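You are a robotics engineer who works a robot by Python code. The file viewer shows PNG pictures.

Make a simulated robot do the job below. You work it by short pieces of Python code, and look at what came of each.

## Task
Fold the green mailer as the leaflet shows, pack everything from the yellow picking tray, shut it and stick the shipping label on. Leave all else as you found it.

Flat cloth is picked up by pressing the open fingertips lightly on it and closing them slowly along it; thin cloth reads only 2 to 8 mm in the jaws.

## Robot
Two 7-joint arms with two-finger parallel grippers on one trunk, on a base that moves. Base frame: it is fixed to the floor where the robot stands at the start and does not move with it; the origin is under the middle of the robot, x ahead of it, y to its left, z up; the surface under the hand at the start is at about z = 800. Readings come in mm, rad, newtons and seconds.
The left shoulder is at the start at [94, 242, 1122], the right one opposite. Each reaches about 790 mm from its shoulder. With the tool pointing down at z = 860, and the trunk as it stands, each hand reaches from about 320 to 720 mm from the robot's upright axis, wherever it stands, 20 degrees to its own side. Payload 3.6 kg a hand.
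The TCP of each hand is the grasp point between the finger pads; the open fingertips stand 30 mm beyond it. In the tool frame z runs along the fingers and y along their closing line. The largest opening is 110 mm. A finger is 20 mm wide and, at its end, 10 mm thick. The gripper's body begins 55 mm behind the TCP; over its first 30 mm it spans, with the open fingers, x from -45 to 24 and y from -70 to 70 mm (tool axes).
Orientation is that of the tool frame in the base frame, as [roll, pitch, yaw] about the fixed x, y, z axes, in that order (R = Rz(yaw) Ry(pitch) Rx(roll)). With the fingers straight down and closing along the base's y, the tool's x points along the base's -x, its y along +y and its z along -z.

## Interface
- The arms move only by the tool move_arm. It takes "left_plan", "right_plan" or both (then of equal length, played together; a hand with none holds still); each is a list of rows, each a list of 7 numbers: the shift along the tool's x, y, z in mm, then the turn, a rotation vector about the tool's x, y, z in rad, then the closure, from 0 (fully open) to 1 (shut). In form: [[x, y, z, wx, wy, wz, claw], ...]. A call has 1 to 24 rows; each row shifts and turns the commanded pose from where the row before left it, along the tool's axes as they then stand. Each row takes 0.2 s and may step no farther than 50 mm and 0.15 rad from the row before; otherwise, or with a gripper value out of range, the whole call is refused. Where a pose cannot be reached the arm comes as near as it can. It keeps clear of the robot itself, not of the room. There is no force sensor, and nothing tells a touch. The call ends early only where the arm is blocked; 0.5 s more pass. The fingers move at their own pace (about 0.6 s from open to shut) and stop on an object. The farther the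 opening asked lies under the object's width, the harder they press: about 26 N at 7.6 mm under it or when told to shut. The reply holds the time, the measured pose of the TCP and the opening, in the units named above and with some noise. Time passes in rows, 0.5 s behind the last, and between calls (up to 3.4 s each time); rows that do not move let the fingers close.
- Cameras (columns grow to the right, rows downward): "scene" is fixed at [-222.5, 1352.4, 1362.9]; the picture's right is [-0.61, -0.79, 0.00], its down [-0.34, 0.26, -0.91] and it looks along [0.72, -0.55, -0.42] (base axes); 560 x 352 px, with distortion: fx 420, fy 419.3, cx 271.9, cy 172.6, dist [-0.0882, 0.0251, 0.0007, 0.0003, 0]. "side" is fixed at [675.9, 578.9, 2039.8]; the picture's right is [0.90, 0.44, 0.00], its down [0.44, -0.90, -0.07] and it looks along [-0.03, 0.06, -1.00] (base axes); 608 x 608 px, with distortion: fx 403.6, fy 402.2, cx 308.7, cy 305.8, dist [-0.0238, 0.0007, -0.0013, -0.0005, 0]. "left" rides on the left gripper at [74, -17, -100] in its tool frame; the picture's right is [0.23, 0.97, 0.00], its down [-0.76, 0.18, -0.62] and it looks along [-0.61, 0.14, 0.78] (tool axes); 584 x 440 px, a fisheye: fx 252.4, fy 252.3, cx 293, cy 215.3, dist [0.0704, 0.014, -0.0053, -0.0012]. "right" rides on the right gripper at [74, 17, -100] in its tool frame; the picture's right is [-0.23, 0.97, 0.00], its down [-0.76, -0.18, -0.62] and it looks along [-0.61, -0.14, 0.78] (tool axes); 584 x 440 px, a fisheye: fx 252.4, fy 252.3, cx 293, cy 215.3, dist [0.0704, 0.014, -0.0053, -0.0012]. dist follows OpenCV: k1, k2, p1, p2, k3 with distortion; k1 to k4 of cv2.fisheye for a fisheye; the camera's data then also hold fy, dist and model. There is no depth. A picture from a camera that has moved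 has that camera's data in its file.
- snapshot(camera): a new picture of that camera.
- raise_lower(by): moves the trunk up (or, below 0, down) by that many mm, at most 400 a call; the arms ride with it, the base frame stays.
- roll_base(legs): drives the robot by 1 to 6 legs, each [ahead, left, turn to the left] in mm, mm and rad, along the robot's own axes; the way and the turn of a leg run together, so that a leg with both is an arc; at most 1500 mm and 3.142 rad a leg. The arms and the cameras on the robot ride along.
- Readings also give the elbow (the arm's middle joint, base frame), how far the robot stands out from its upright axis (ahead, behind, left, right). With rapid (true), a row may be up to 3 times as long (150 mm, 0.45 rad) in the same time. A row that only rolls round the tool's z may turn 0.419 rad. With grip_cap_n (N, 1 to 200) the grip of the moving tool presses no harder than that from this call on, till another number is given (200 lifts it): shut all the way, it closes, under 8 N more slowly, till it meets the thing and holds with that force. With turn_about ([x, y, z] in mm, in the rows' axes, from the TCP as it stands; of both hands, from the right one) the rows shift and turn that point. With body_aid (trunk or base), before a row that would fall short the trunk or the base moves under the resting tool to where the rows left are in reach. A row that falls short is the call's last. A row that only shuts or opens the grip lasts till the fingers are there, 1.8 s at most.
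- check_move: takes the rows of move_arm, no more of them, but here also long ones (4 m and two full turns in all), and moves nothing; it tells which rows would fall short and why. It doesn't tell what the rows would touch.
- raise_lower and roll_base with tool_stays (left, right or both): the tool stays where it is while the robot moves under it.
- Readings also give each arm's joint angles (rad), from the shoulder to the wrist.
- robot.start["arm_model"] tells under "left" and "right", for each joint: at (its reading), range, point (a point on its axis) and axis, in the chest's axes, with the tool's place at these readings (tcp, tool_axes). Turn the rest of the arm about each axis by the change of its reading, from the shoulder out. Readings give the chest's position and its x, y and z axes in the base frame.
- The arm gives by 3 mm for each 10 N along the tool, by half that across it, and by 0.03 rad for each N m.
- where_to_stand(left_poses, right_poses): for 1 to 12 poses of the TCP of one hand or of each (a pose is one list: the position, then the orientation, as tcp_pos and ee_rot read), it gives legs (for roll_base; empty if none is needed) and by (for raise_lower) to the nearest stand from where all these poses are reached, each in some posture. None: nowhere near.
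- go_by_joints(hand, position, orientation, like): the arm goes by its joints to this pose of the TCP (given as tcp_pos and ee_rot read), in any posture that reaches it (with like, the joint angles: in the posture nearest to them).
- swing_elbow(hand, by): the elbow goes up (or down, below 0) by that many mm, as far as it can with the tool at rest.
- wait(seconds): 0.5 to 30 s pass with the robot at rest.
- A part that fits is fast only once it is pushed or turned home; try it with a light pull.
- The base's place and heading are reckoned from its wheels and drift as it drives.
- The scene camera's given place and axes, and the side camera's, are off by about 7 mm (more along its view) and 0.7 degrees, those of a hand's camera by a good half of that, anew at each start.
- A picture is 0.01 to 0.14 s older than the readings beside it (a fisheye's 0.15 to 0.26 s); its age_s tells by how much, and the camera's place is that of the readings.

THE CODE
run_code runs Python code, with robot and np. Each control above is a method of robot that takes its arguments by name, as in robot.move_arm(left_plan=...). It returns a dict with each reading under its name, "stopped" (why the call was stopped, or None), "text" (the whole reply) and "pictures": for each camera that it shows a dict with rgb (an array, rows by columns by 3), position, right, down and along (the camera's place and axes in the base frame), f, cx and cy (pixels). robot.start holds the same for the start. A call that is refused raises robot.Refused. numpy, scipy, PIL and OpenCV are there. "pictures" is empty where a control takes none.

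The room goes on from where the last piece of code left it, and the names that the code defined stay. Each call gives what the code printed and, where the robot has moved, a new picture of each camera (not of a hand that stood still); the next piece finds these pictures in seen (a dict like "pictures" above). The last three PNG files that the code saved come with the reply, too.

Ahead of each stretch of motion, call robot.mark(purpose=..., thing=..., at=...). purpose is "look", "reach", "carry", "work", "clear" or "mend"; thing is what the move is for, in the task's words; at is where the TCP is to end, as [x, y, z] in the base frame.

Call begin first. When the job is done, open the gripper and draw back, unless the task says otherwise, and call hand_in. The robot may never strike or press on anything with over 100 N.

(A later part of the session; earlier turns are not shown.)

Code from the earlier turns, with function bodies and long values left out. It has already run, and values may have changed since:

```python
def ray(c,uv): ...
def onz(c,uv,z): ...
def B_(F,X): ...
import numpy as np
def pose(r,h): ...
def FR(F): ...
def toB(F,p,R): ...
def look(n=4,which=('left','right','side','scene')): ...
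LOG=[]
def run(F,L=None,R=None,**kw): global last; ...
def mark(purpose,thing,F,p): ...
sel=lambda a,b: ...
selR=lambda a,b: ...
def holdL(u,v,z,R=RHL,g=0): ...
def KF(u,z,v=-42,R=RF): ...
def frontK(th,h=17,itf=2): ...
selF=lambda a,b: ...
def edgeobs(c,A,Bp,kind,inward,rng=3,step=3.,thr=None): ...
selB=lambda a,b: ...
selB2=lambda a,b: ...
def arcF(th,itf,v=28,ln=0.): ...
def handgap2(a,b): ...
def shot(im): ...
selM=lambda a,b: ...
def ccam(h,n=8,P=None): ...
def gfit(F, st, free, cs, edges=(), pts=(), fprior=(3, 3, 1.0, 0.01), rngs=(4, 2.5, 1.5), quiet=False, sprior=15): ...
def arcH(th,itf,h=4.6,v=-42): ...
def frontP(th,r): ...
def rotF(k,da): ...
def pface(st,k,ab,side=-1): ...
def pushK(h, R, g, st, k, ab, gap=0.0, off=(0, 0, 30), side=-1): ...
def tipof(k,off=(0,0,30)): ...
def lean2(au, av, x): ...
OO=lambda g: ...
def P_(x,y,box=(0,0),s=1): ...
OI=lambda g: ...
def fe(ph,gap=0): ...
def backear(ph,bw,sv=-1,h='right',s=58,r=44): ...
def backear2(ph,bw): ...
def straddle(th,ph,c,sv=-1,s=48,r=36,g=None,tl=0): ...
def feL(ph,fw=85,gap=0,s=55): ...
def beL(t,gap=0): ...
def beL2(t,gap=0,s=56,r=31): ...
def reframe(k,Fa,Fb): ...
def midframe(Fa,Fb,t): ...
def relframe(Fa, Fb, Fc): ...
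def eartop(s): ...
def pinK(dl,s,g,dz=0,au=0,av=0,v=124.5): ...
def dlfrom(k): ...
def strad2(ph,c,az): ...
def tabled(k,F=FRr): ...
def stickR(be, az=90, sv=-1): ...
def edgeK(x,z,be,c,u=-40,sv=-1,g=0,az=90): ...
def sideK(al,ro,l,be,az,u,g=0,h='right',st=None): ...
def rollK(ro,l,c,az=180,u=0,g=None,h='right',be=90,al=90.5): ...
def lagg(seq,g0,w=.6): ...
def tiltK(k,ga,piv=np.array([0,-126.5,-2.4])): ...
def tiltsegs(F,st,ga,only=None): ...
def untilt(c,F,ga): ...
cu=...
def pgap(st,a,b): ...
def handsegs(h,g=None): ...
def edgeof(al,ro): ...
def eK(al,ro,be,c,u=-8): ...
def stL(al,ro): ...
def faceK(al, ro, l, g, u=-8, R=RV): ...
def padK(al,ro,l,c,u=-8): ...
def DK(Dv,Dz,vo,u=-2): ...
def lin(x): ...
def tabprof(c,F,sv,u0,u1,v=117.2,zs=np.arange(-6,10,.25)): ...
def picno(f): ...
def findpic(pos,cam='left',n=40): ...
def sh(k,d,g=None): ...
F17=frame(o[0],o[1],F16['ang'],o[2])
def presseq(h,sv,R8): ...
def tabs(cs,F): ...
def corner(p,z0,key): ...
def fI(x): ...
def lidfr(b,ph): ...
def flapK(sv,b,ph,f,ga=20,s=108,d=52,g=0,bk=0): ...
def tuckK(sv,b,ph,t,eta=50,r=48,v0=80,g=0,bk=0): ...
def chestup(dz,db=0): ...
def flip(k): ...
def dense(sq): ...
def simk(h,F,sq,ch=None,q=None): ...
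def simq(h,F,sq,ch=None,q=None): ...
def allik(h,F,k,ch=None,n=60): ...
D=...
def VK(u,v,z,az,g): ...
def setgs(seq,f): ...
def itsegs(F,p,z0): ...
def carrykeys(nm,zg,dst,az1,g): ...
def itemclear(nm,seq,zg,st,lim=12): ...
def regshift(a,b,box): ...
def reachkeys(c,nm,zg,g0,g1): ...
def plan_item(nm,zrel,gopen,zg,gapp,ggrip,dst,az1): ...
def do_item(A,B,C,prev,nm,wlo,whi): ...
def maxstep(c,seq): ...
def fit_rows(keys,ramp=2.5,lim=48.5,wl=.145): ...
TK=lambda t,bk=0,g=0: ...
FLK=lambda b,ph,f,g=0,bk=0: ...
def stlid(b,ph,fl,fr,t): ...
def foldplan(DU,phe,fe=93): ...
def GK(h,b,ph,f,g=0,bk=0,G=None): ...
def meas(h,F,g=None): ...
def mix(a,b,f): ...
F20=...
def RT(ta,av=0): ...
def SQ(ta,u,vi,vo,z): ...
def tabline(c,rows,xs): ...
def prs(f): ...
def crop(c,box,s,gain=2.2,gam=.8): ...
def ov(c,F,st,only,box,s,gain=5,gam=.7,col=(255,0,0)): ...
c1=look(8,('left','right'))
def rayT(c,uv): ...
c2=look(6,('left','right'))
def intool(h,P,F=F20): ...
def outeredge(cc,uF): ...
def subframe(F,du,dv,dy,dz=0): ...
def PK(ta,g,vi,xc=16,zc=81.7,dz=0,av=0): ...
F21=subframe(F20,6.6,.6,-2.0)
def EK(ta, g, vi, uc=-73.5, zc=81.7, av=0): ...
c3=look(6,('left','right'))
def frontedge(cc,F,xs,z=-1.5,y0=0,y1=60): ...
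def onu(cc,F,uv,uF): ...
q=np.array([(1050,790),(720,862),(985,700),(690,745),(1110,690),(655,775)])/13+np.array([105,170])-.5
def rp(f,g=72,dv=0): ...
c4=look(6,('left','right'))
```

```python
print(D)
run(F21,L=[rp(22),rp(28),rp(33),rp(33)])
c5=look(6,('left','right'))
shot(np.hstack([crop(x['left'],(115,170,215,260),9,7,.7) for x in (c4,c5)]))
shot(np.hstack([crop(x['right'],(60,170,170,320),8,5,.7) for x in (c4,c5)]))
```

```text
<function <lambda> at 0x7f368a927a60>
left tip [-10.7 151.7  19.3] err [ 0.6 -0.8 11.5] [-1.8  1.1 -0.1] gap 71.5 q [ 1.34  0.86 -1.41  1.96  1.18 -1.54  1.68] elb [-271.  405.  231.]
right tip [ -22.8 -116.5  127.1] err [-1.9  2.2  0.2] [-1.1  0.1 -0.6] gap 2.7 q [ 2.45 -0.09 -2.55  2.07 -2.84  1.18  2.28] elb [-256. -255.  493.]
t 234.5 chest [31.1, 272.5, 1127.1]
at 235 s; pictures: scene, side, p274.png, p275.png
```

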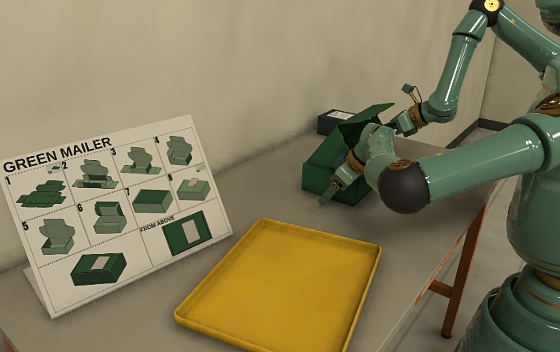

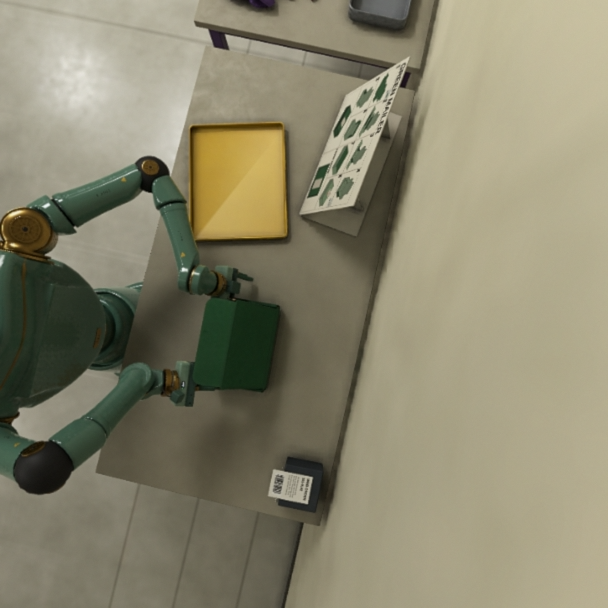

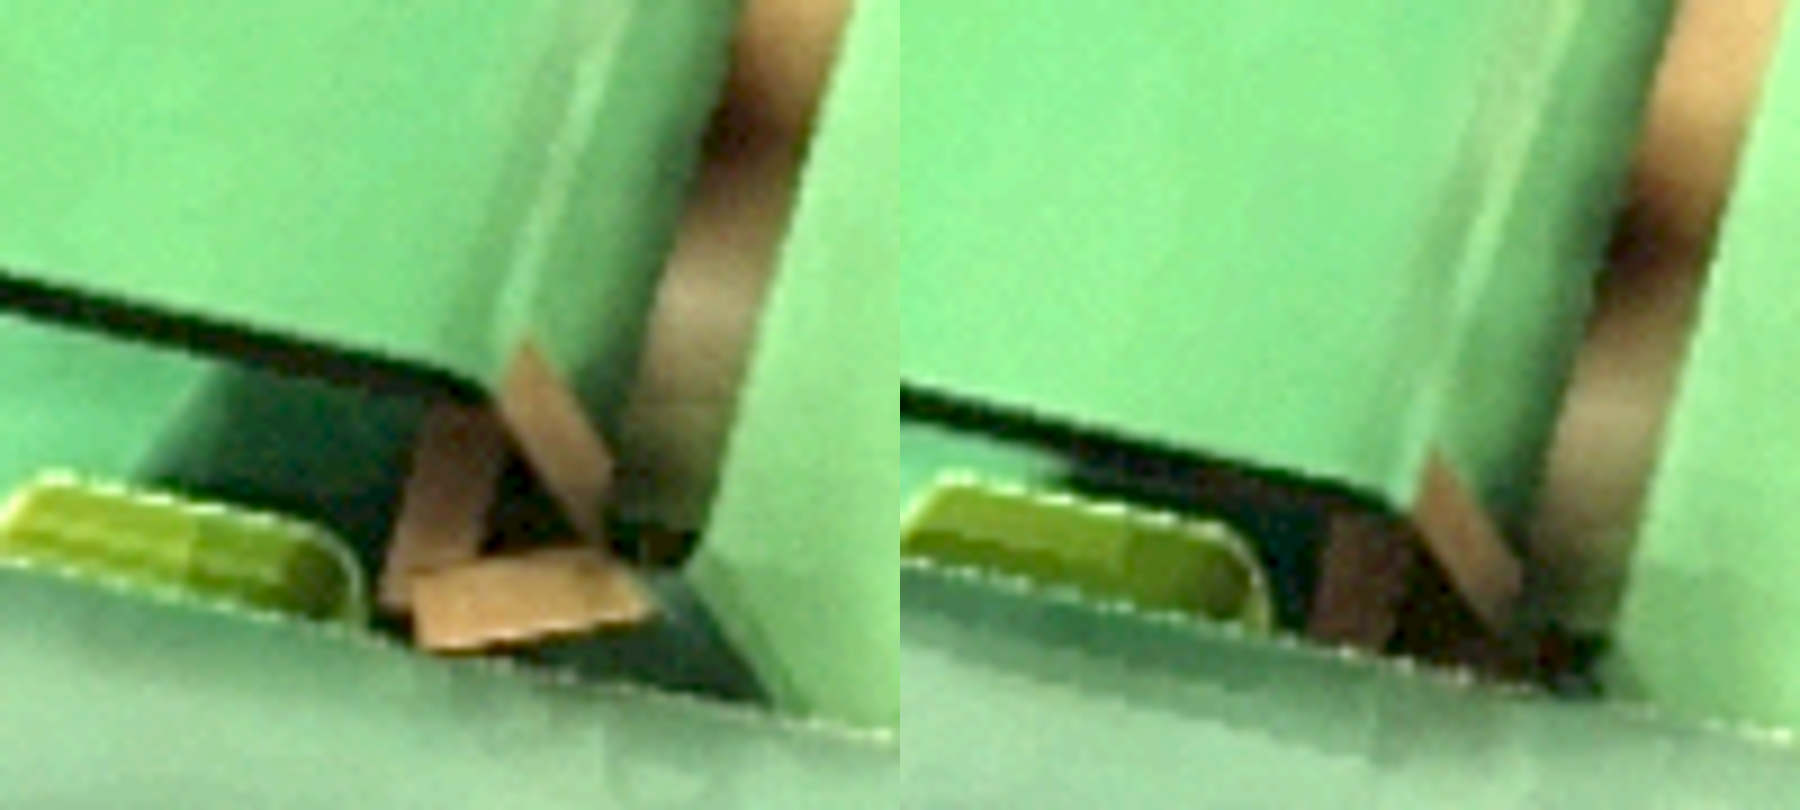

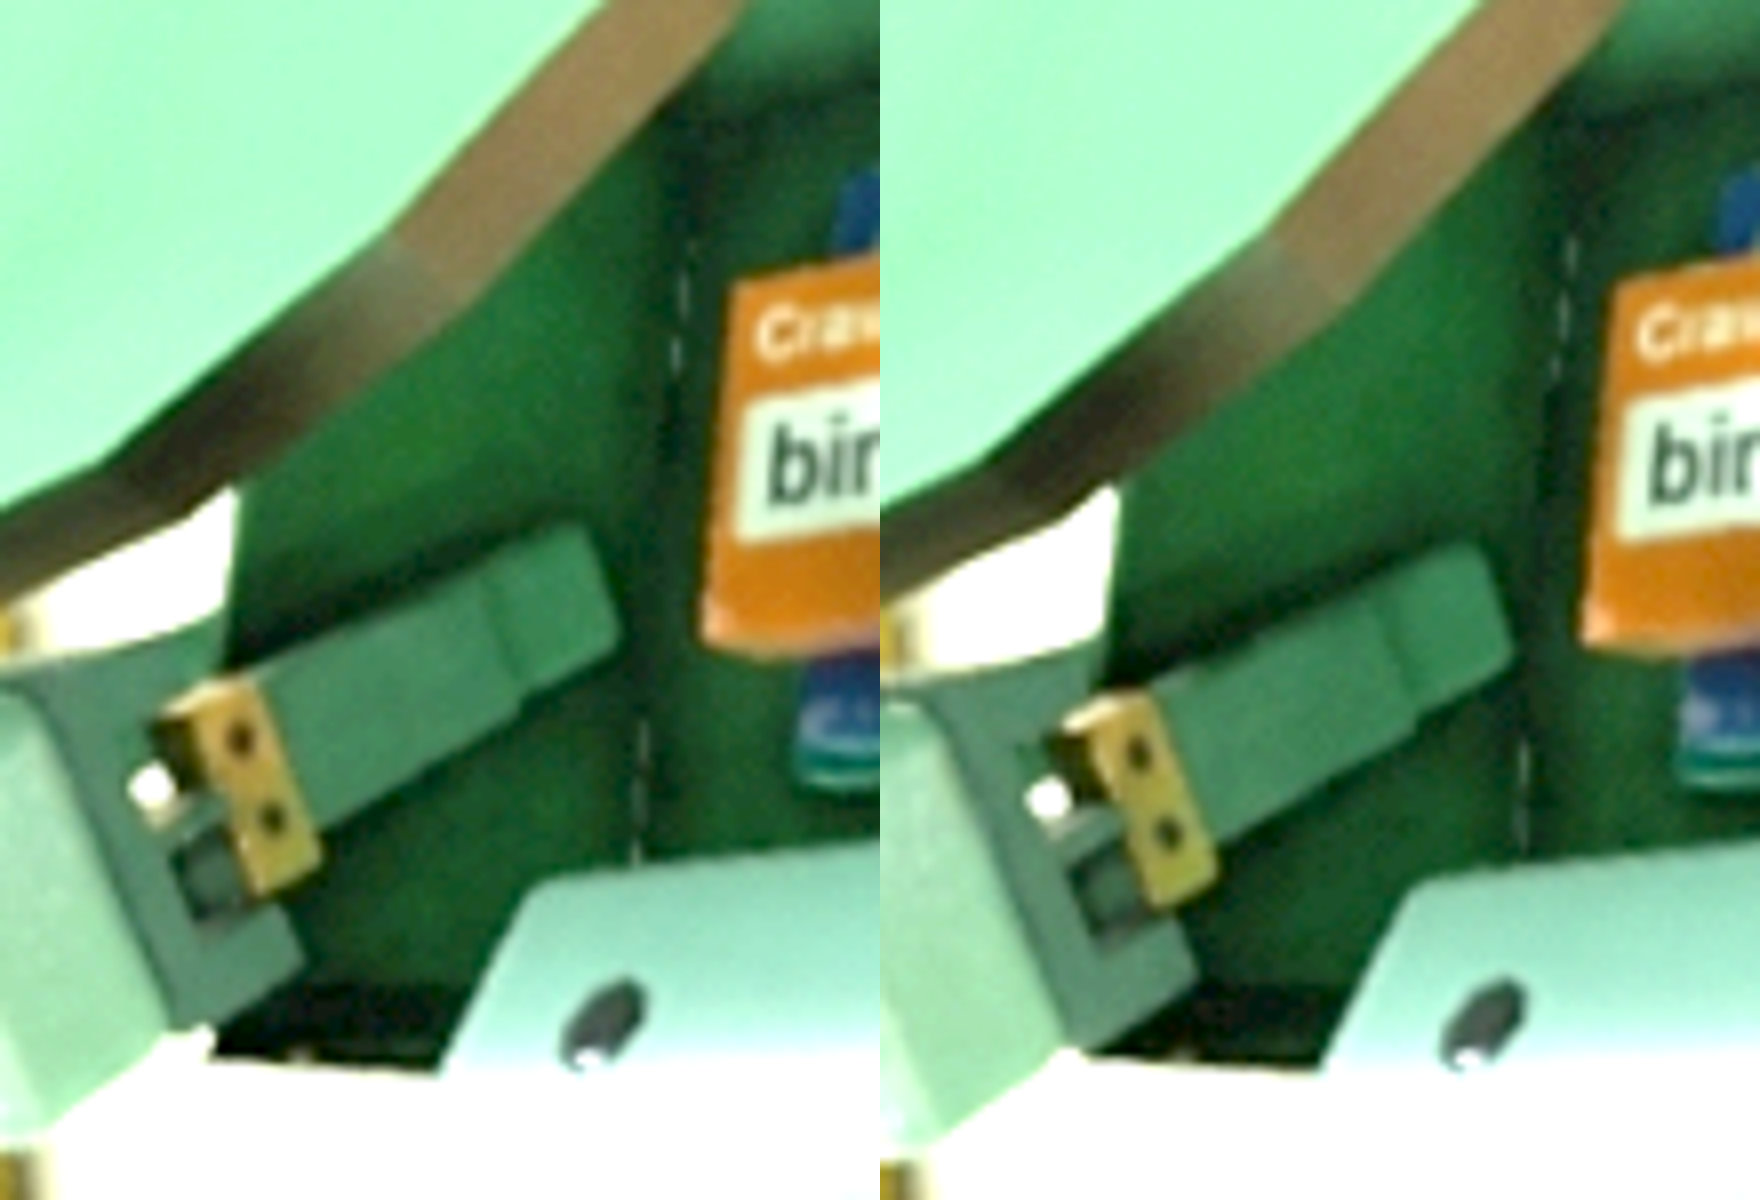

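```python
c5=look(24,('left','right'))
shot(np.hstack([crop(c4['left'],(150,205,205,255),17,14,.7),crop(c5['left'],(150,205,205,255),17,22,.7)]))
shot(np.hstack([crop(x['right'],(72,222,102,258),20,5,.7) for x in (c3,c4,c5)]))
for nm,x in (('3',c3),('4',c4),('5',c5)):
    im=x['right']['rgb'].astype(float)
    for y0 in (235,240): print(nm,y0,im[y0:y0+3,83:96,1].mean(0).round(0),im[y0:y0+3,83:96,0].mean(0).round(0))
```

```text
3 235 [48. 62. 67. 38. 17. 11. 10. 11. 12. 12. 12. 12. 12.] [45. 59. 64. 33. 10.  3.  3.  3.  3.  3.  3.  2.  3.]
3 240 [119. 114.  75.  33.  13.   9.   8.   8.   8.   7.   7.   8.   8.] [114. 108.  67.  23.   4.   1.   2.   2.   2.   1.   2.   1.   2.]
4 235 [ 92. 108. 118. 120. 114.  73.  33.  17.  14.  13.  12.  12.  12.] [ 88. 103. 113. 114. 107.  64.  22.   6.   3.   3.   3.   3.   3.]
4 240 [118. 118. 119. 116.  89.  43.  16.  10.   9.   8.   8.   7.   7.] [114. 114. 113. 110.  81.  34.   6.   1.   2.   2.   2.   1.   1.]
5 235 [ 94. 112. 118. 119. 114.  80.  37.  17.  13.  12.  12.  12.  12.] [ 90. 108. 113. 113. 107.  70.  26.   6.   3.   2.   3.   3.   3.]
5 240 [117. 117. 118. 117.  99.  50.  17.  12.  10.  10.  10.  10.  10.] [113. 112. 112. 111.  91.  41.   8.   3.   2.   2.   2.   2.   2.]
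at 235 s; pictures: p276.png, p277.png
```

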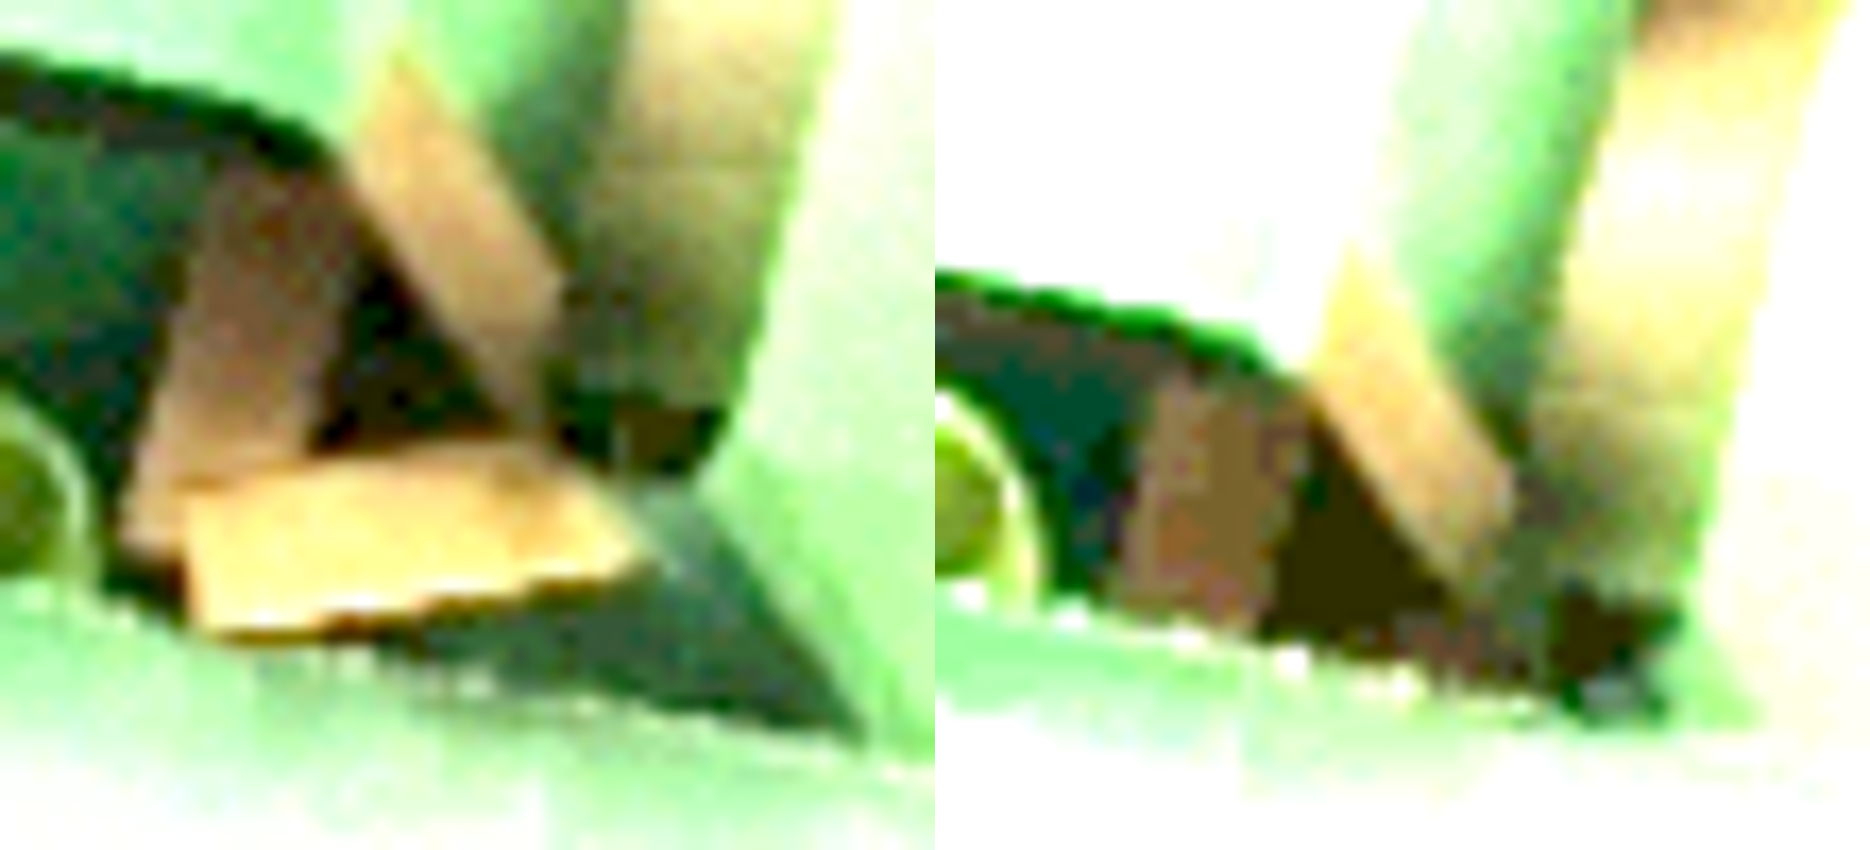

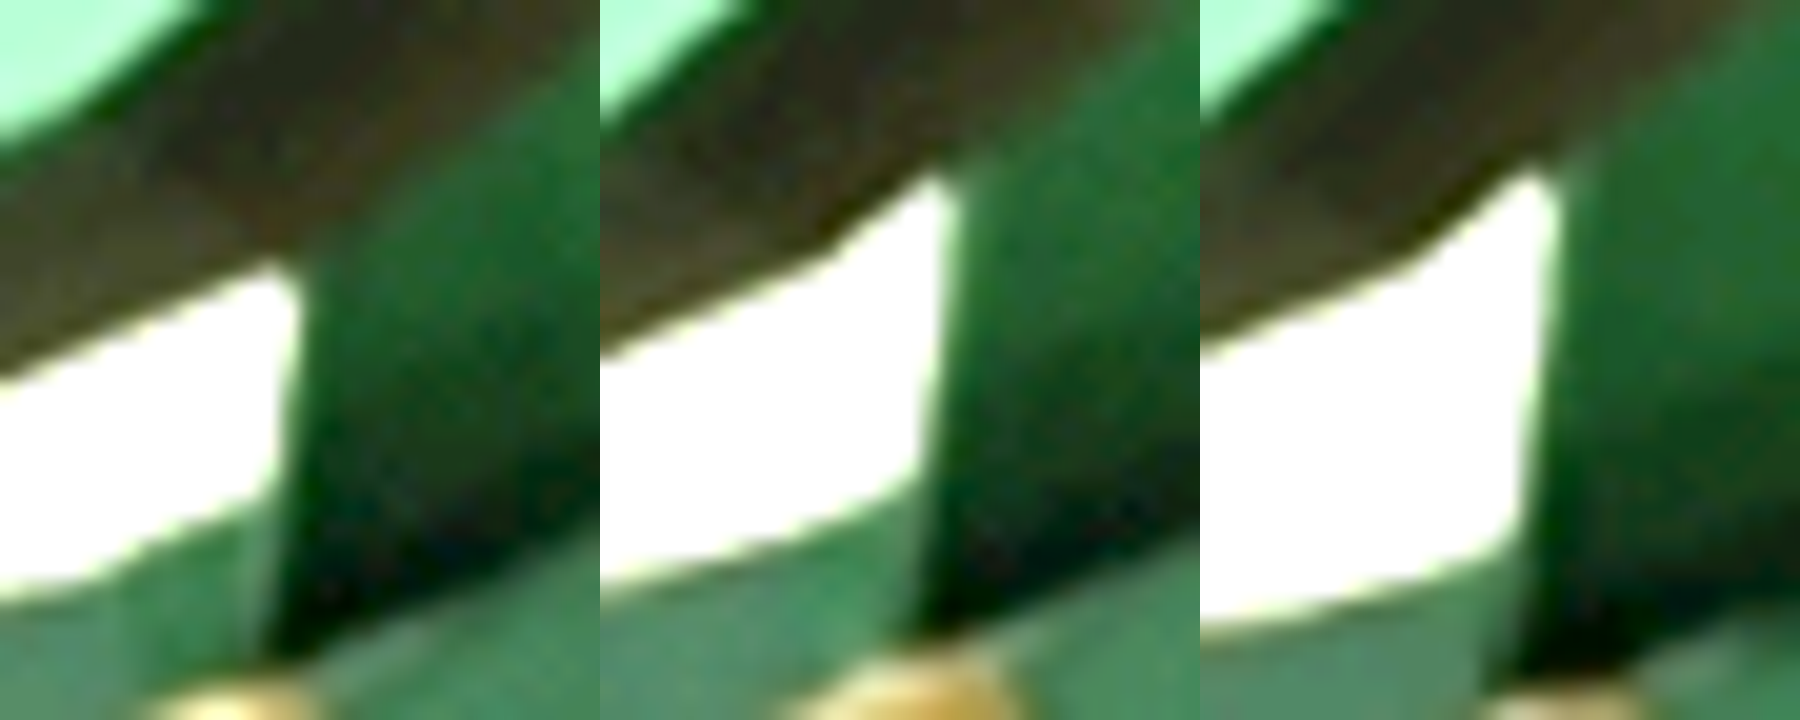

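```python
shot(np.hstack([crop(x['left'],(235,5,275,45),15,4,.8) for x in (c3,c4,c5)]))
def seg(cc,b,t,L=81.5):
    r=ray(cc,np.array([b,t],float))@FR(F21); o=B_(F21,cc['position'])
    d=L/(r[1,2]/r[1,0]-r[0,2]/r[0,0]); return (o+r*(d/r[:,0])[:,None]).round(1)
print(seg(c3['left'],(264,19),(189.9,222.6)))
print(seg(c4['left'],(263.5,21),(150+730/17-.5,205+415/17-.5)))
print(seg(c5['left'],(263.5,25),(150+(1680-935)/17-.5,205+605/17-.5)))
for i in (-3,-2,-1):
    p,R=toB(F21,*pose(LOG[i][1],'left')); print('rib edge',(p+R@np.array([24,-33,-55])).round(1),'inner edge',(p+R@np.array([12,-33,-55])).round(1),'pad tip',(p+R@np.array([0,-35.8,30])).round(1),'pad top',(p+R@np.array([0,-35.8,-45])).round(1))
shot(crop(c5['right'],(0,200,160,330),11,3,.8))
```

```text
[[-75.2 127.4   0.2]
 [-75.2 125.9  81.7]]
[[-74.8 128.   -3.9]
 [-74.8 128.   77.6]]
[[-76.  128.6  -4.1]
 [-76.  129.1  77.4]]
rib edge [-76.4 118.2  87.2] inner edge [-66.4 118.2  93.8] pad tip [-10.1 115.   29. ] pad top [-50.9 115.4  91.9]
rib edge [-75.5 119.3  81.8] inner edge [-65.4 119.3  88.3] pad tip [ -9.5 115.8  23.2] pad top [-49.9 116.5  86.4]
rib edge [-76.1 119.4  79.1] inner edge [-65.9 119.5  85.5] pad tip [-10.8 115.9  19.7] pad top [-50.4 116.6  83.4]
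at 235 s; pictures: p278.png, p279.png
```

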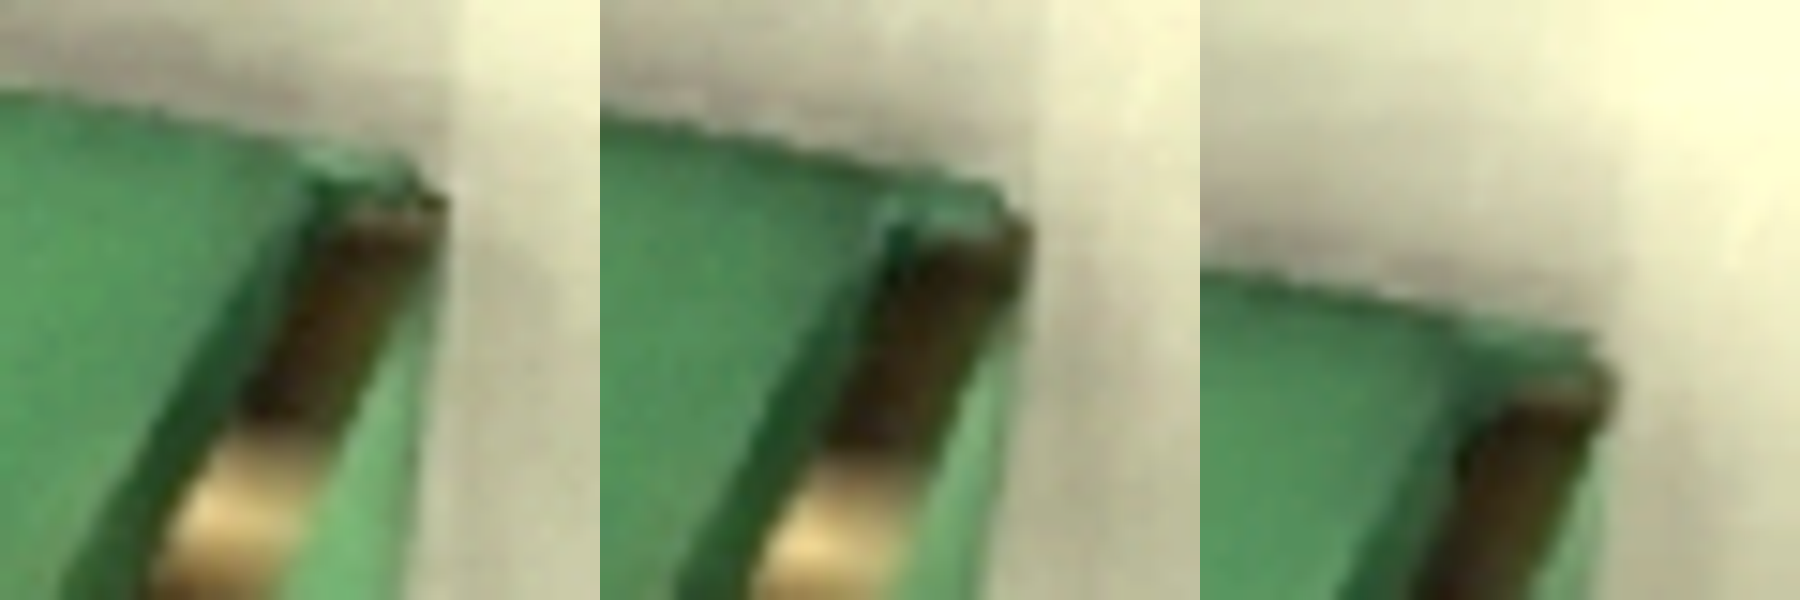

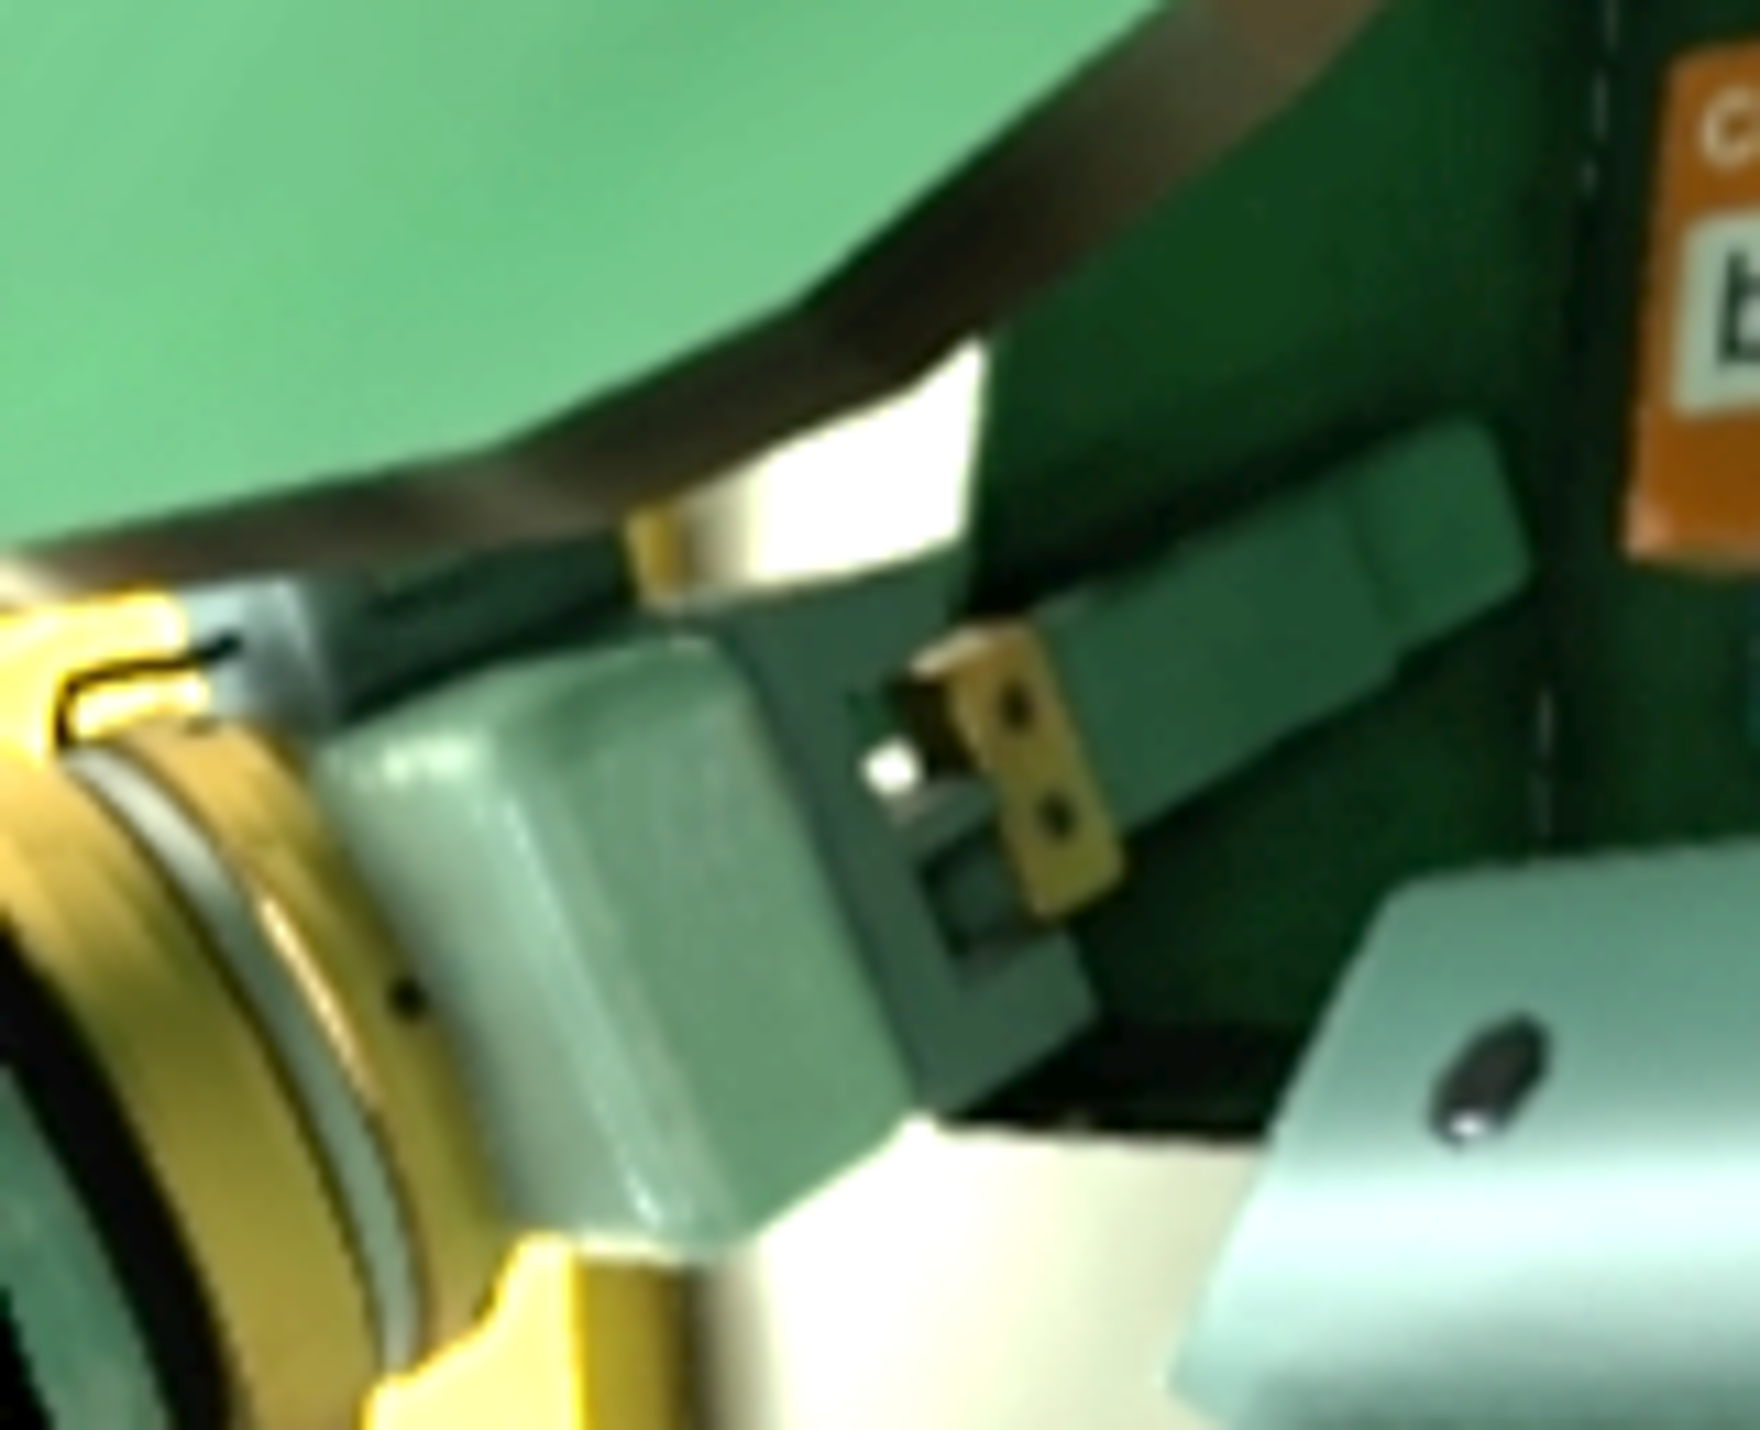

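```python
mark('mend','left inner wall: out against the ears, top down',F21,rp(33,72,6)[0])
run(F21,L=[rp(33,72,2),rp(33,72,4),rp(33,72,6),rp(33,68,6),rp(33,68,6),rp(33,68,6)])
c6=look(12,('left','right'))
shot(np.hstack([crop(x['left'],(115,170,215,260),9,12,.7) for x in (c5,c6)]))
shot(np.hstack([crop(x['right'],(60,170,170,320),8,5,.7) for x in (c5,c6)]))
def outer2(cc,uF=-75.5,ys=range(30,200,20)):
    g=cc['rgb'].astype(float); g=g[...,1]-g[...,0]*1.0; B=[]
    for y in ys:
        x0=int(np.interp(y,[20,120,215],[262,220,192])); row=g[y-1:y+2,x0-12:x0+10].mean(0); d=np.diff(row); i=d[2:-2].argmax()+2; w=np.clip(d[i-2:i+3],0,None); B.append((x0-12+i+.5+(w*np.arange(-2,3)).sum()/w.sum(),y))
    return onu(cc,F21,B,uF).round(1)[:,1:].T
for i,x in ((-4,c3),(-3,c4),(-2,c5),(-1,c6)):
    l=LOG[i][1]; p,R=toB(F21,*pose(l,'left')); print('pad',(p+R@np.array([0,-l['left_finger_gap']/2,30])).round(1)); print(outer2(x['left']))
```

```text
left tip [-11.2 151.6  18.8] err [ 0.2 -6.8 11.1] [-2.   1.3 -0.1] gap 69.8 q [ 1.34  0.87 -1.4   1.96  1.18 -1.54  1.68] elb [-273.  404.  229.]
right tip [ -22.9 -116.4  127.2] err [-2.   2.2  0.3] [-1.   0.1 -0.4] gap 2.7 q [ 2.45 -0.09 -2.55  2.07 -2.84  1.18  2.28] elb [-260. -252.  496.]
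t 236.0 chest [31.2, 271.5, 1128.1]
pad [-10.1 115.   29. ]
[[127.2 127.1 127.1 126.9 126.7 126.6 126.5 126.3 126.2]
 [  9.1  22.   32.6  41.7  49.6  56.5  62.8  68.5  73.8]]
pad [ -9.5 115.8  23.2]
[[127.8 128.2 128.2 128.3 128.3 128.4 128.3 128.3 128.3]
 [  4.3  17.1  27.7  36.7  44.5  51.4  57.6  63.2  68.5]]
pad [-10.8 115.9  19.7]
code222:9: RuntimeWarning: invalid value encountered in scalar divide
  x0=int(np.interp(y,[20,120,215],[262,220,192])); row=g[y-1:y+2,x0-12:x0+10].mean(0); d=np.diff(row); i=d[2:-2].argmax()+2; w=np.clip(d[i-2:i+3],0,None); B.append((x0-12+i+.5+(w*np.arange(-2,3)).sum()/w.sum(),y))
[[  nan 128.9 129.  129.  128.9 128.9 129.  129.  128.9]
 [  nan  12.3  23.4  32.8  40.8  47.9  54.3  60.   65.3]]
pad [-11.3 116.7  19.3]
[[125.2 129.1 129.2 129.  128.9 128.6 129.  129.  129. ]
 [ -1.1  11.2  22.5  32.1  40.3  47.5  53.9  59.7  65.1]]
at 236 s; pictures: scene, side, p280.png, p281.png
```

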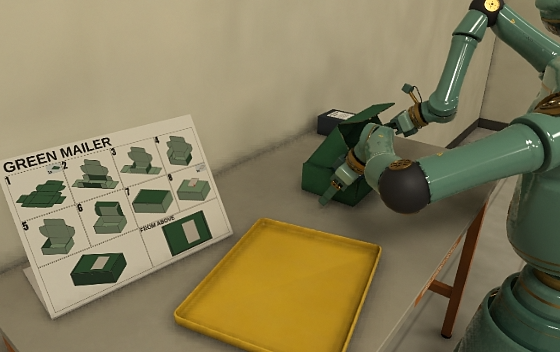

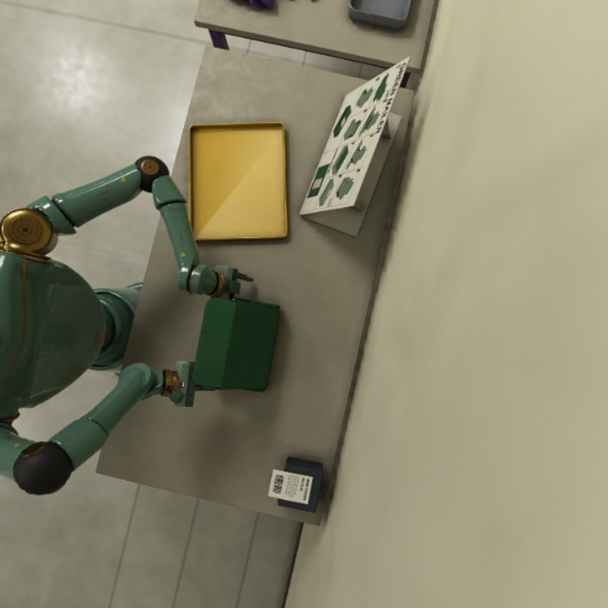

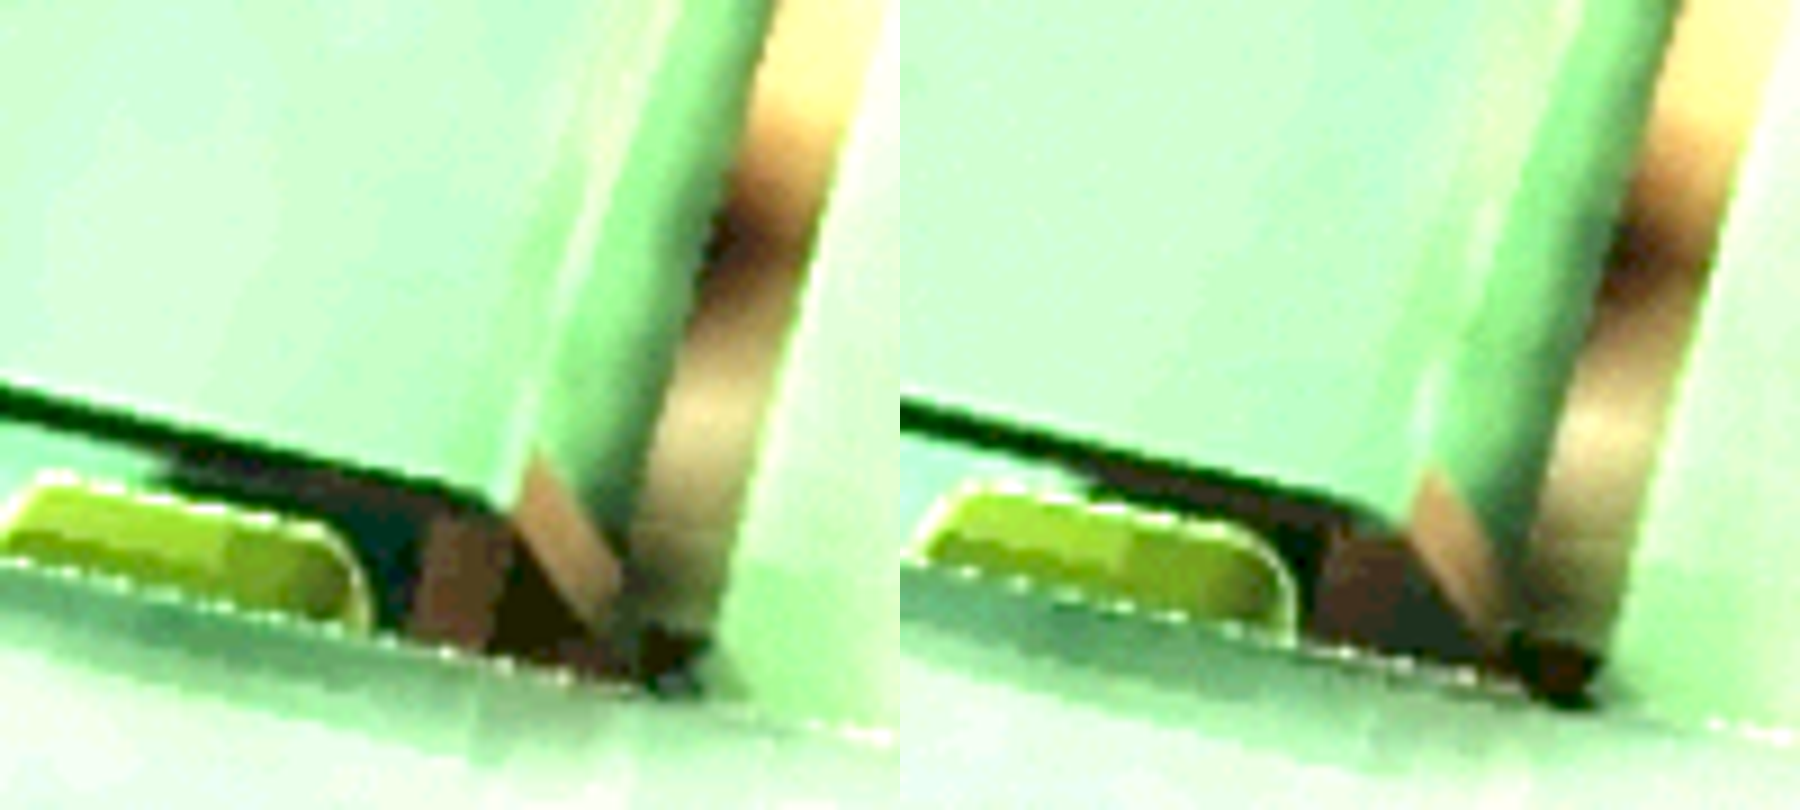

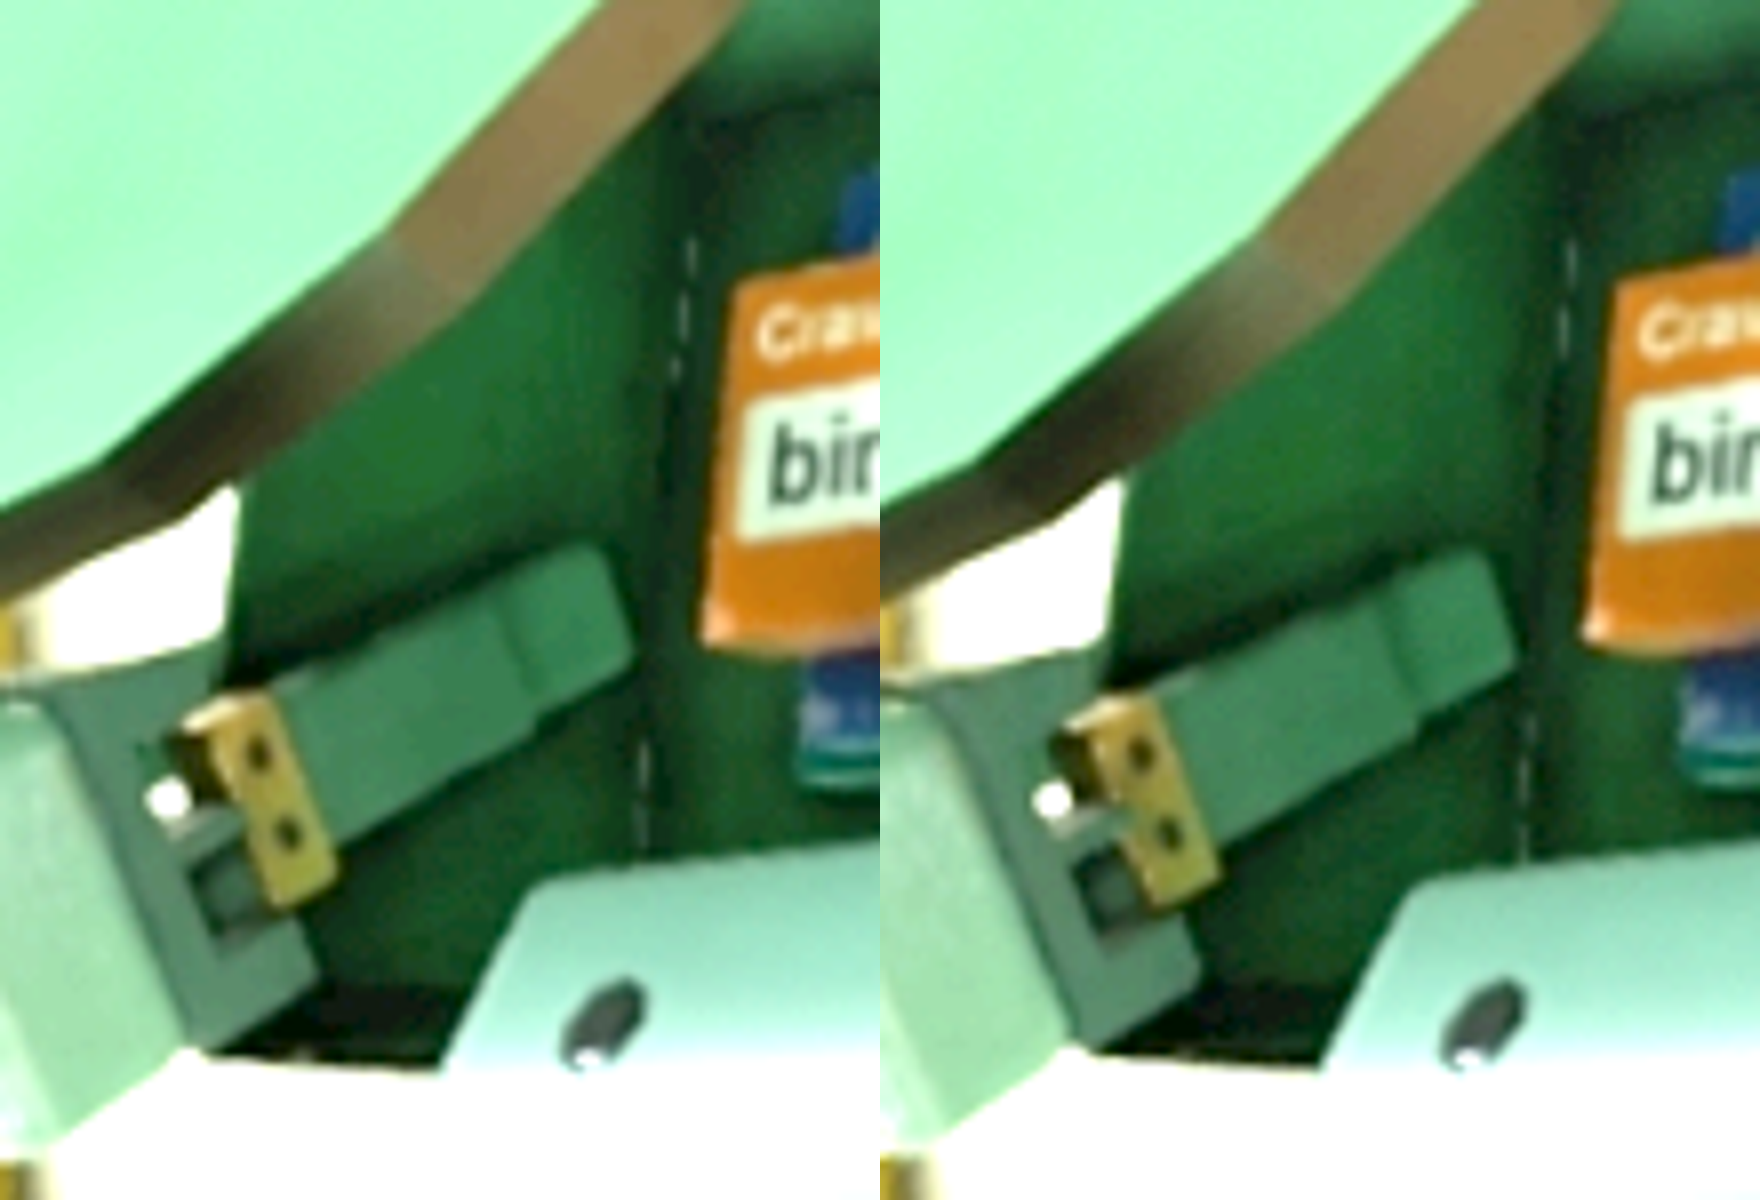

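```python
def botedge(cc,z,ys=range(50,185,15)):
    g=cc['rgb'].astype(float)[...,0]; B=[]
    for y in ys:
        x0=int(np.interp(y,[25,190],[263,244])); row=g[y-1:y+2,x0-7:x0+8].mean(0); d=np.diff(row); i=d[2:-2].argmax()+2; w=np.clip(d[i-2:i+3],0,None); B.append((x0-7+i+.5+(w*np.arange(-2,3)).sum()/w.sum(),y))
    X=B_(F21,onz(cc,B,F21['o'][2]+z)); k=np.polyfit(X[:,0],X[:,1],1); return X[:,:2].round(1).T,'yaw',round(np.degrees(k[0]),2),'v(-11)',round(np.polyval(k,-11),2)
for x,z in ((c3,0),(c4,-4),(c5,-4),(c6,-4)): print(*botedge(x['left'],z))
shot(crop(c6['left'],(0,0,330,290),5,4,.8))
shot(crop(c6['right'],(230,20,380,270),5,4,.8))
```

```text
[[-60.1 -51.7 -42.4 -31.9 -20.   -6.3   9.7  28.9  52.5]
 [127.6 127.4 127.2 127.1 126.9 126.6 126.4 126.  125.4]] yaw -1.07 v(-11) 126.67
[[-60.7 -52.5 -43.3 -33.  -21.3  -7.9   7.9  26.7  49.6]
 [127.7 127.4 127.2 126.9 126.4 126.  125.4 124.8 124.1]] yaw -1.9 v(-11) 126.07
[[-64.4 -56.4 -47.6 -37.8 -26.7 -13.9   1.   18.8  40.3]
 [128.4 128.1 127.9 127.6 127.2 126.9 126.3 125.6 124.9]] yaw -1.9 v(-11) 126.65
[[-65.2 -57.3 -48.5 -38.8 -27.7 -15.1  -0.3  17.2  38.4]
 [128.6 128.3 128.1 127.7 127.3 127.1 126.6 126.1 125.3]] yaw -1.76 v(-11) 126.9
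at 236 s; pictures: p282.png, p283.png
```

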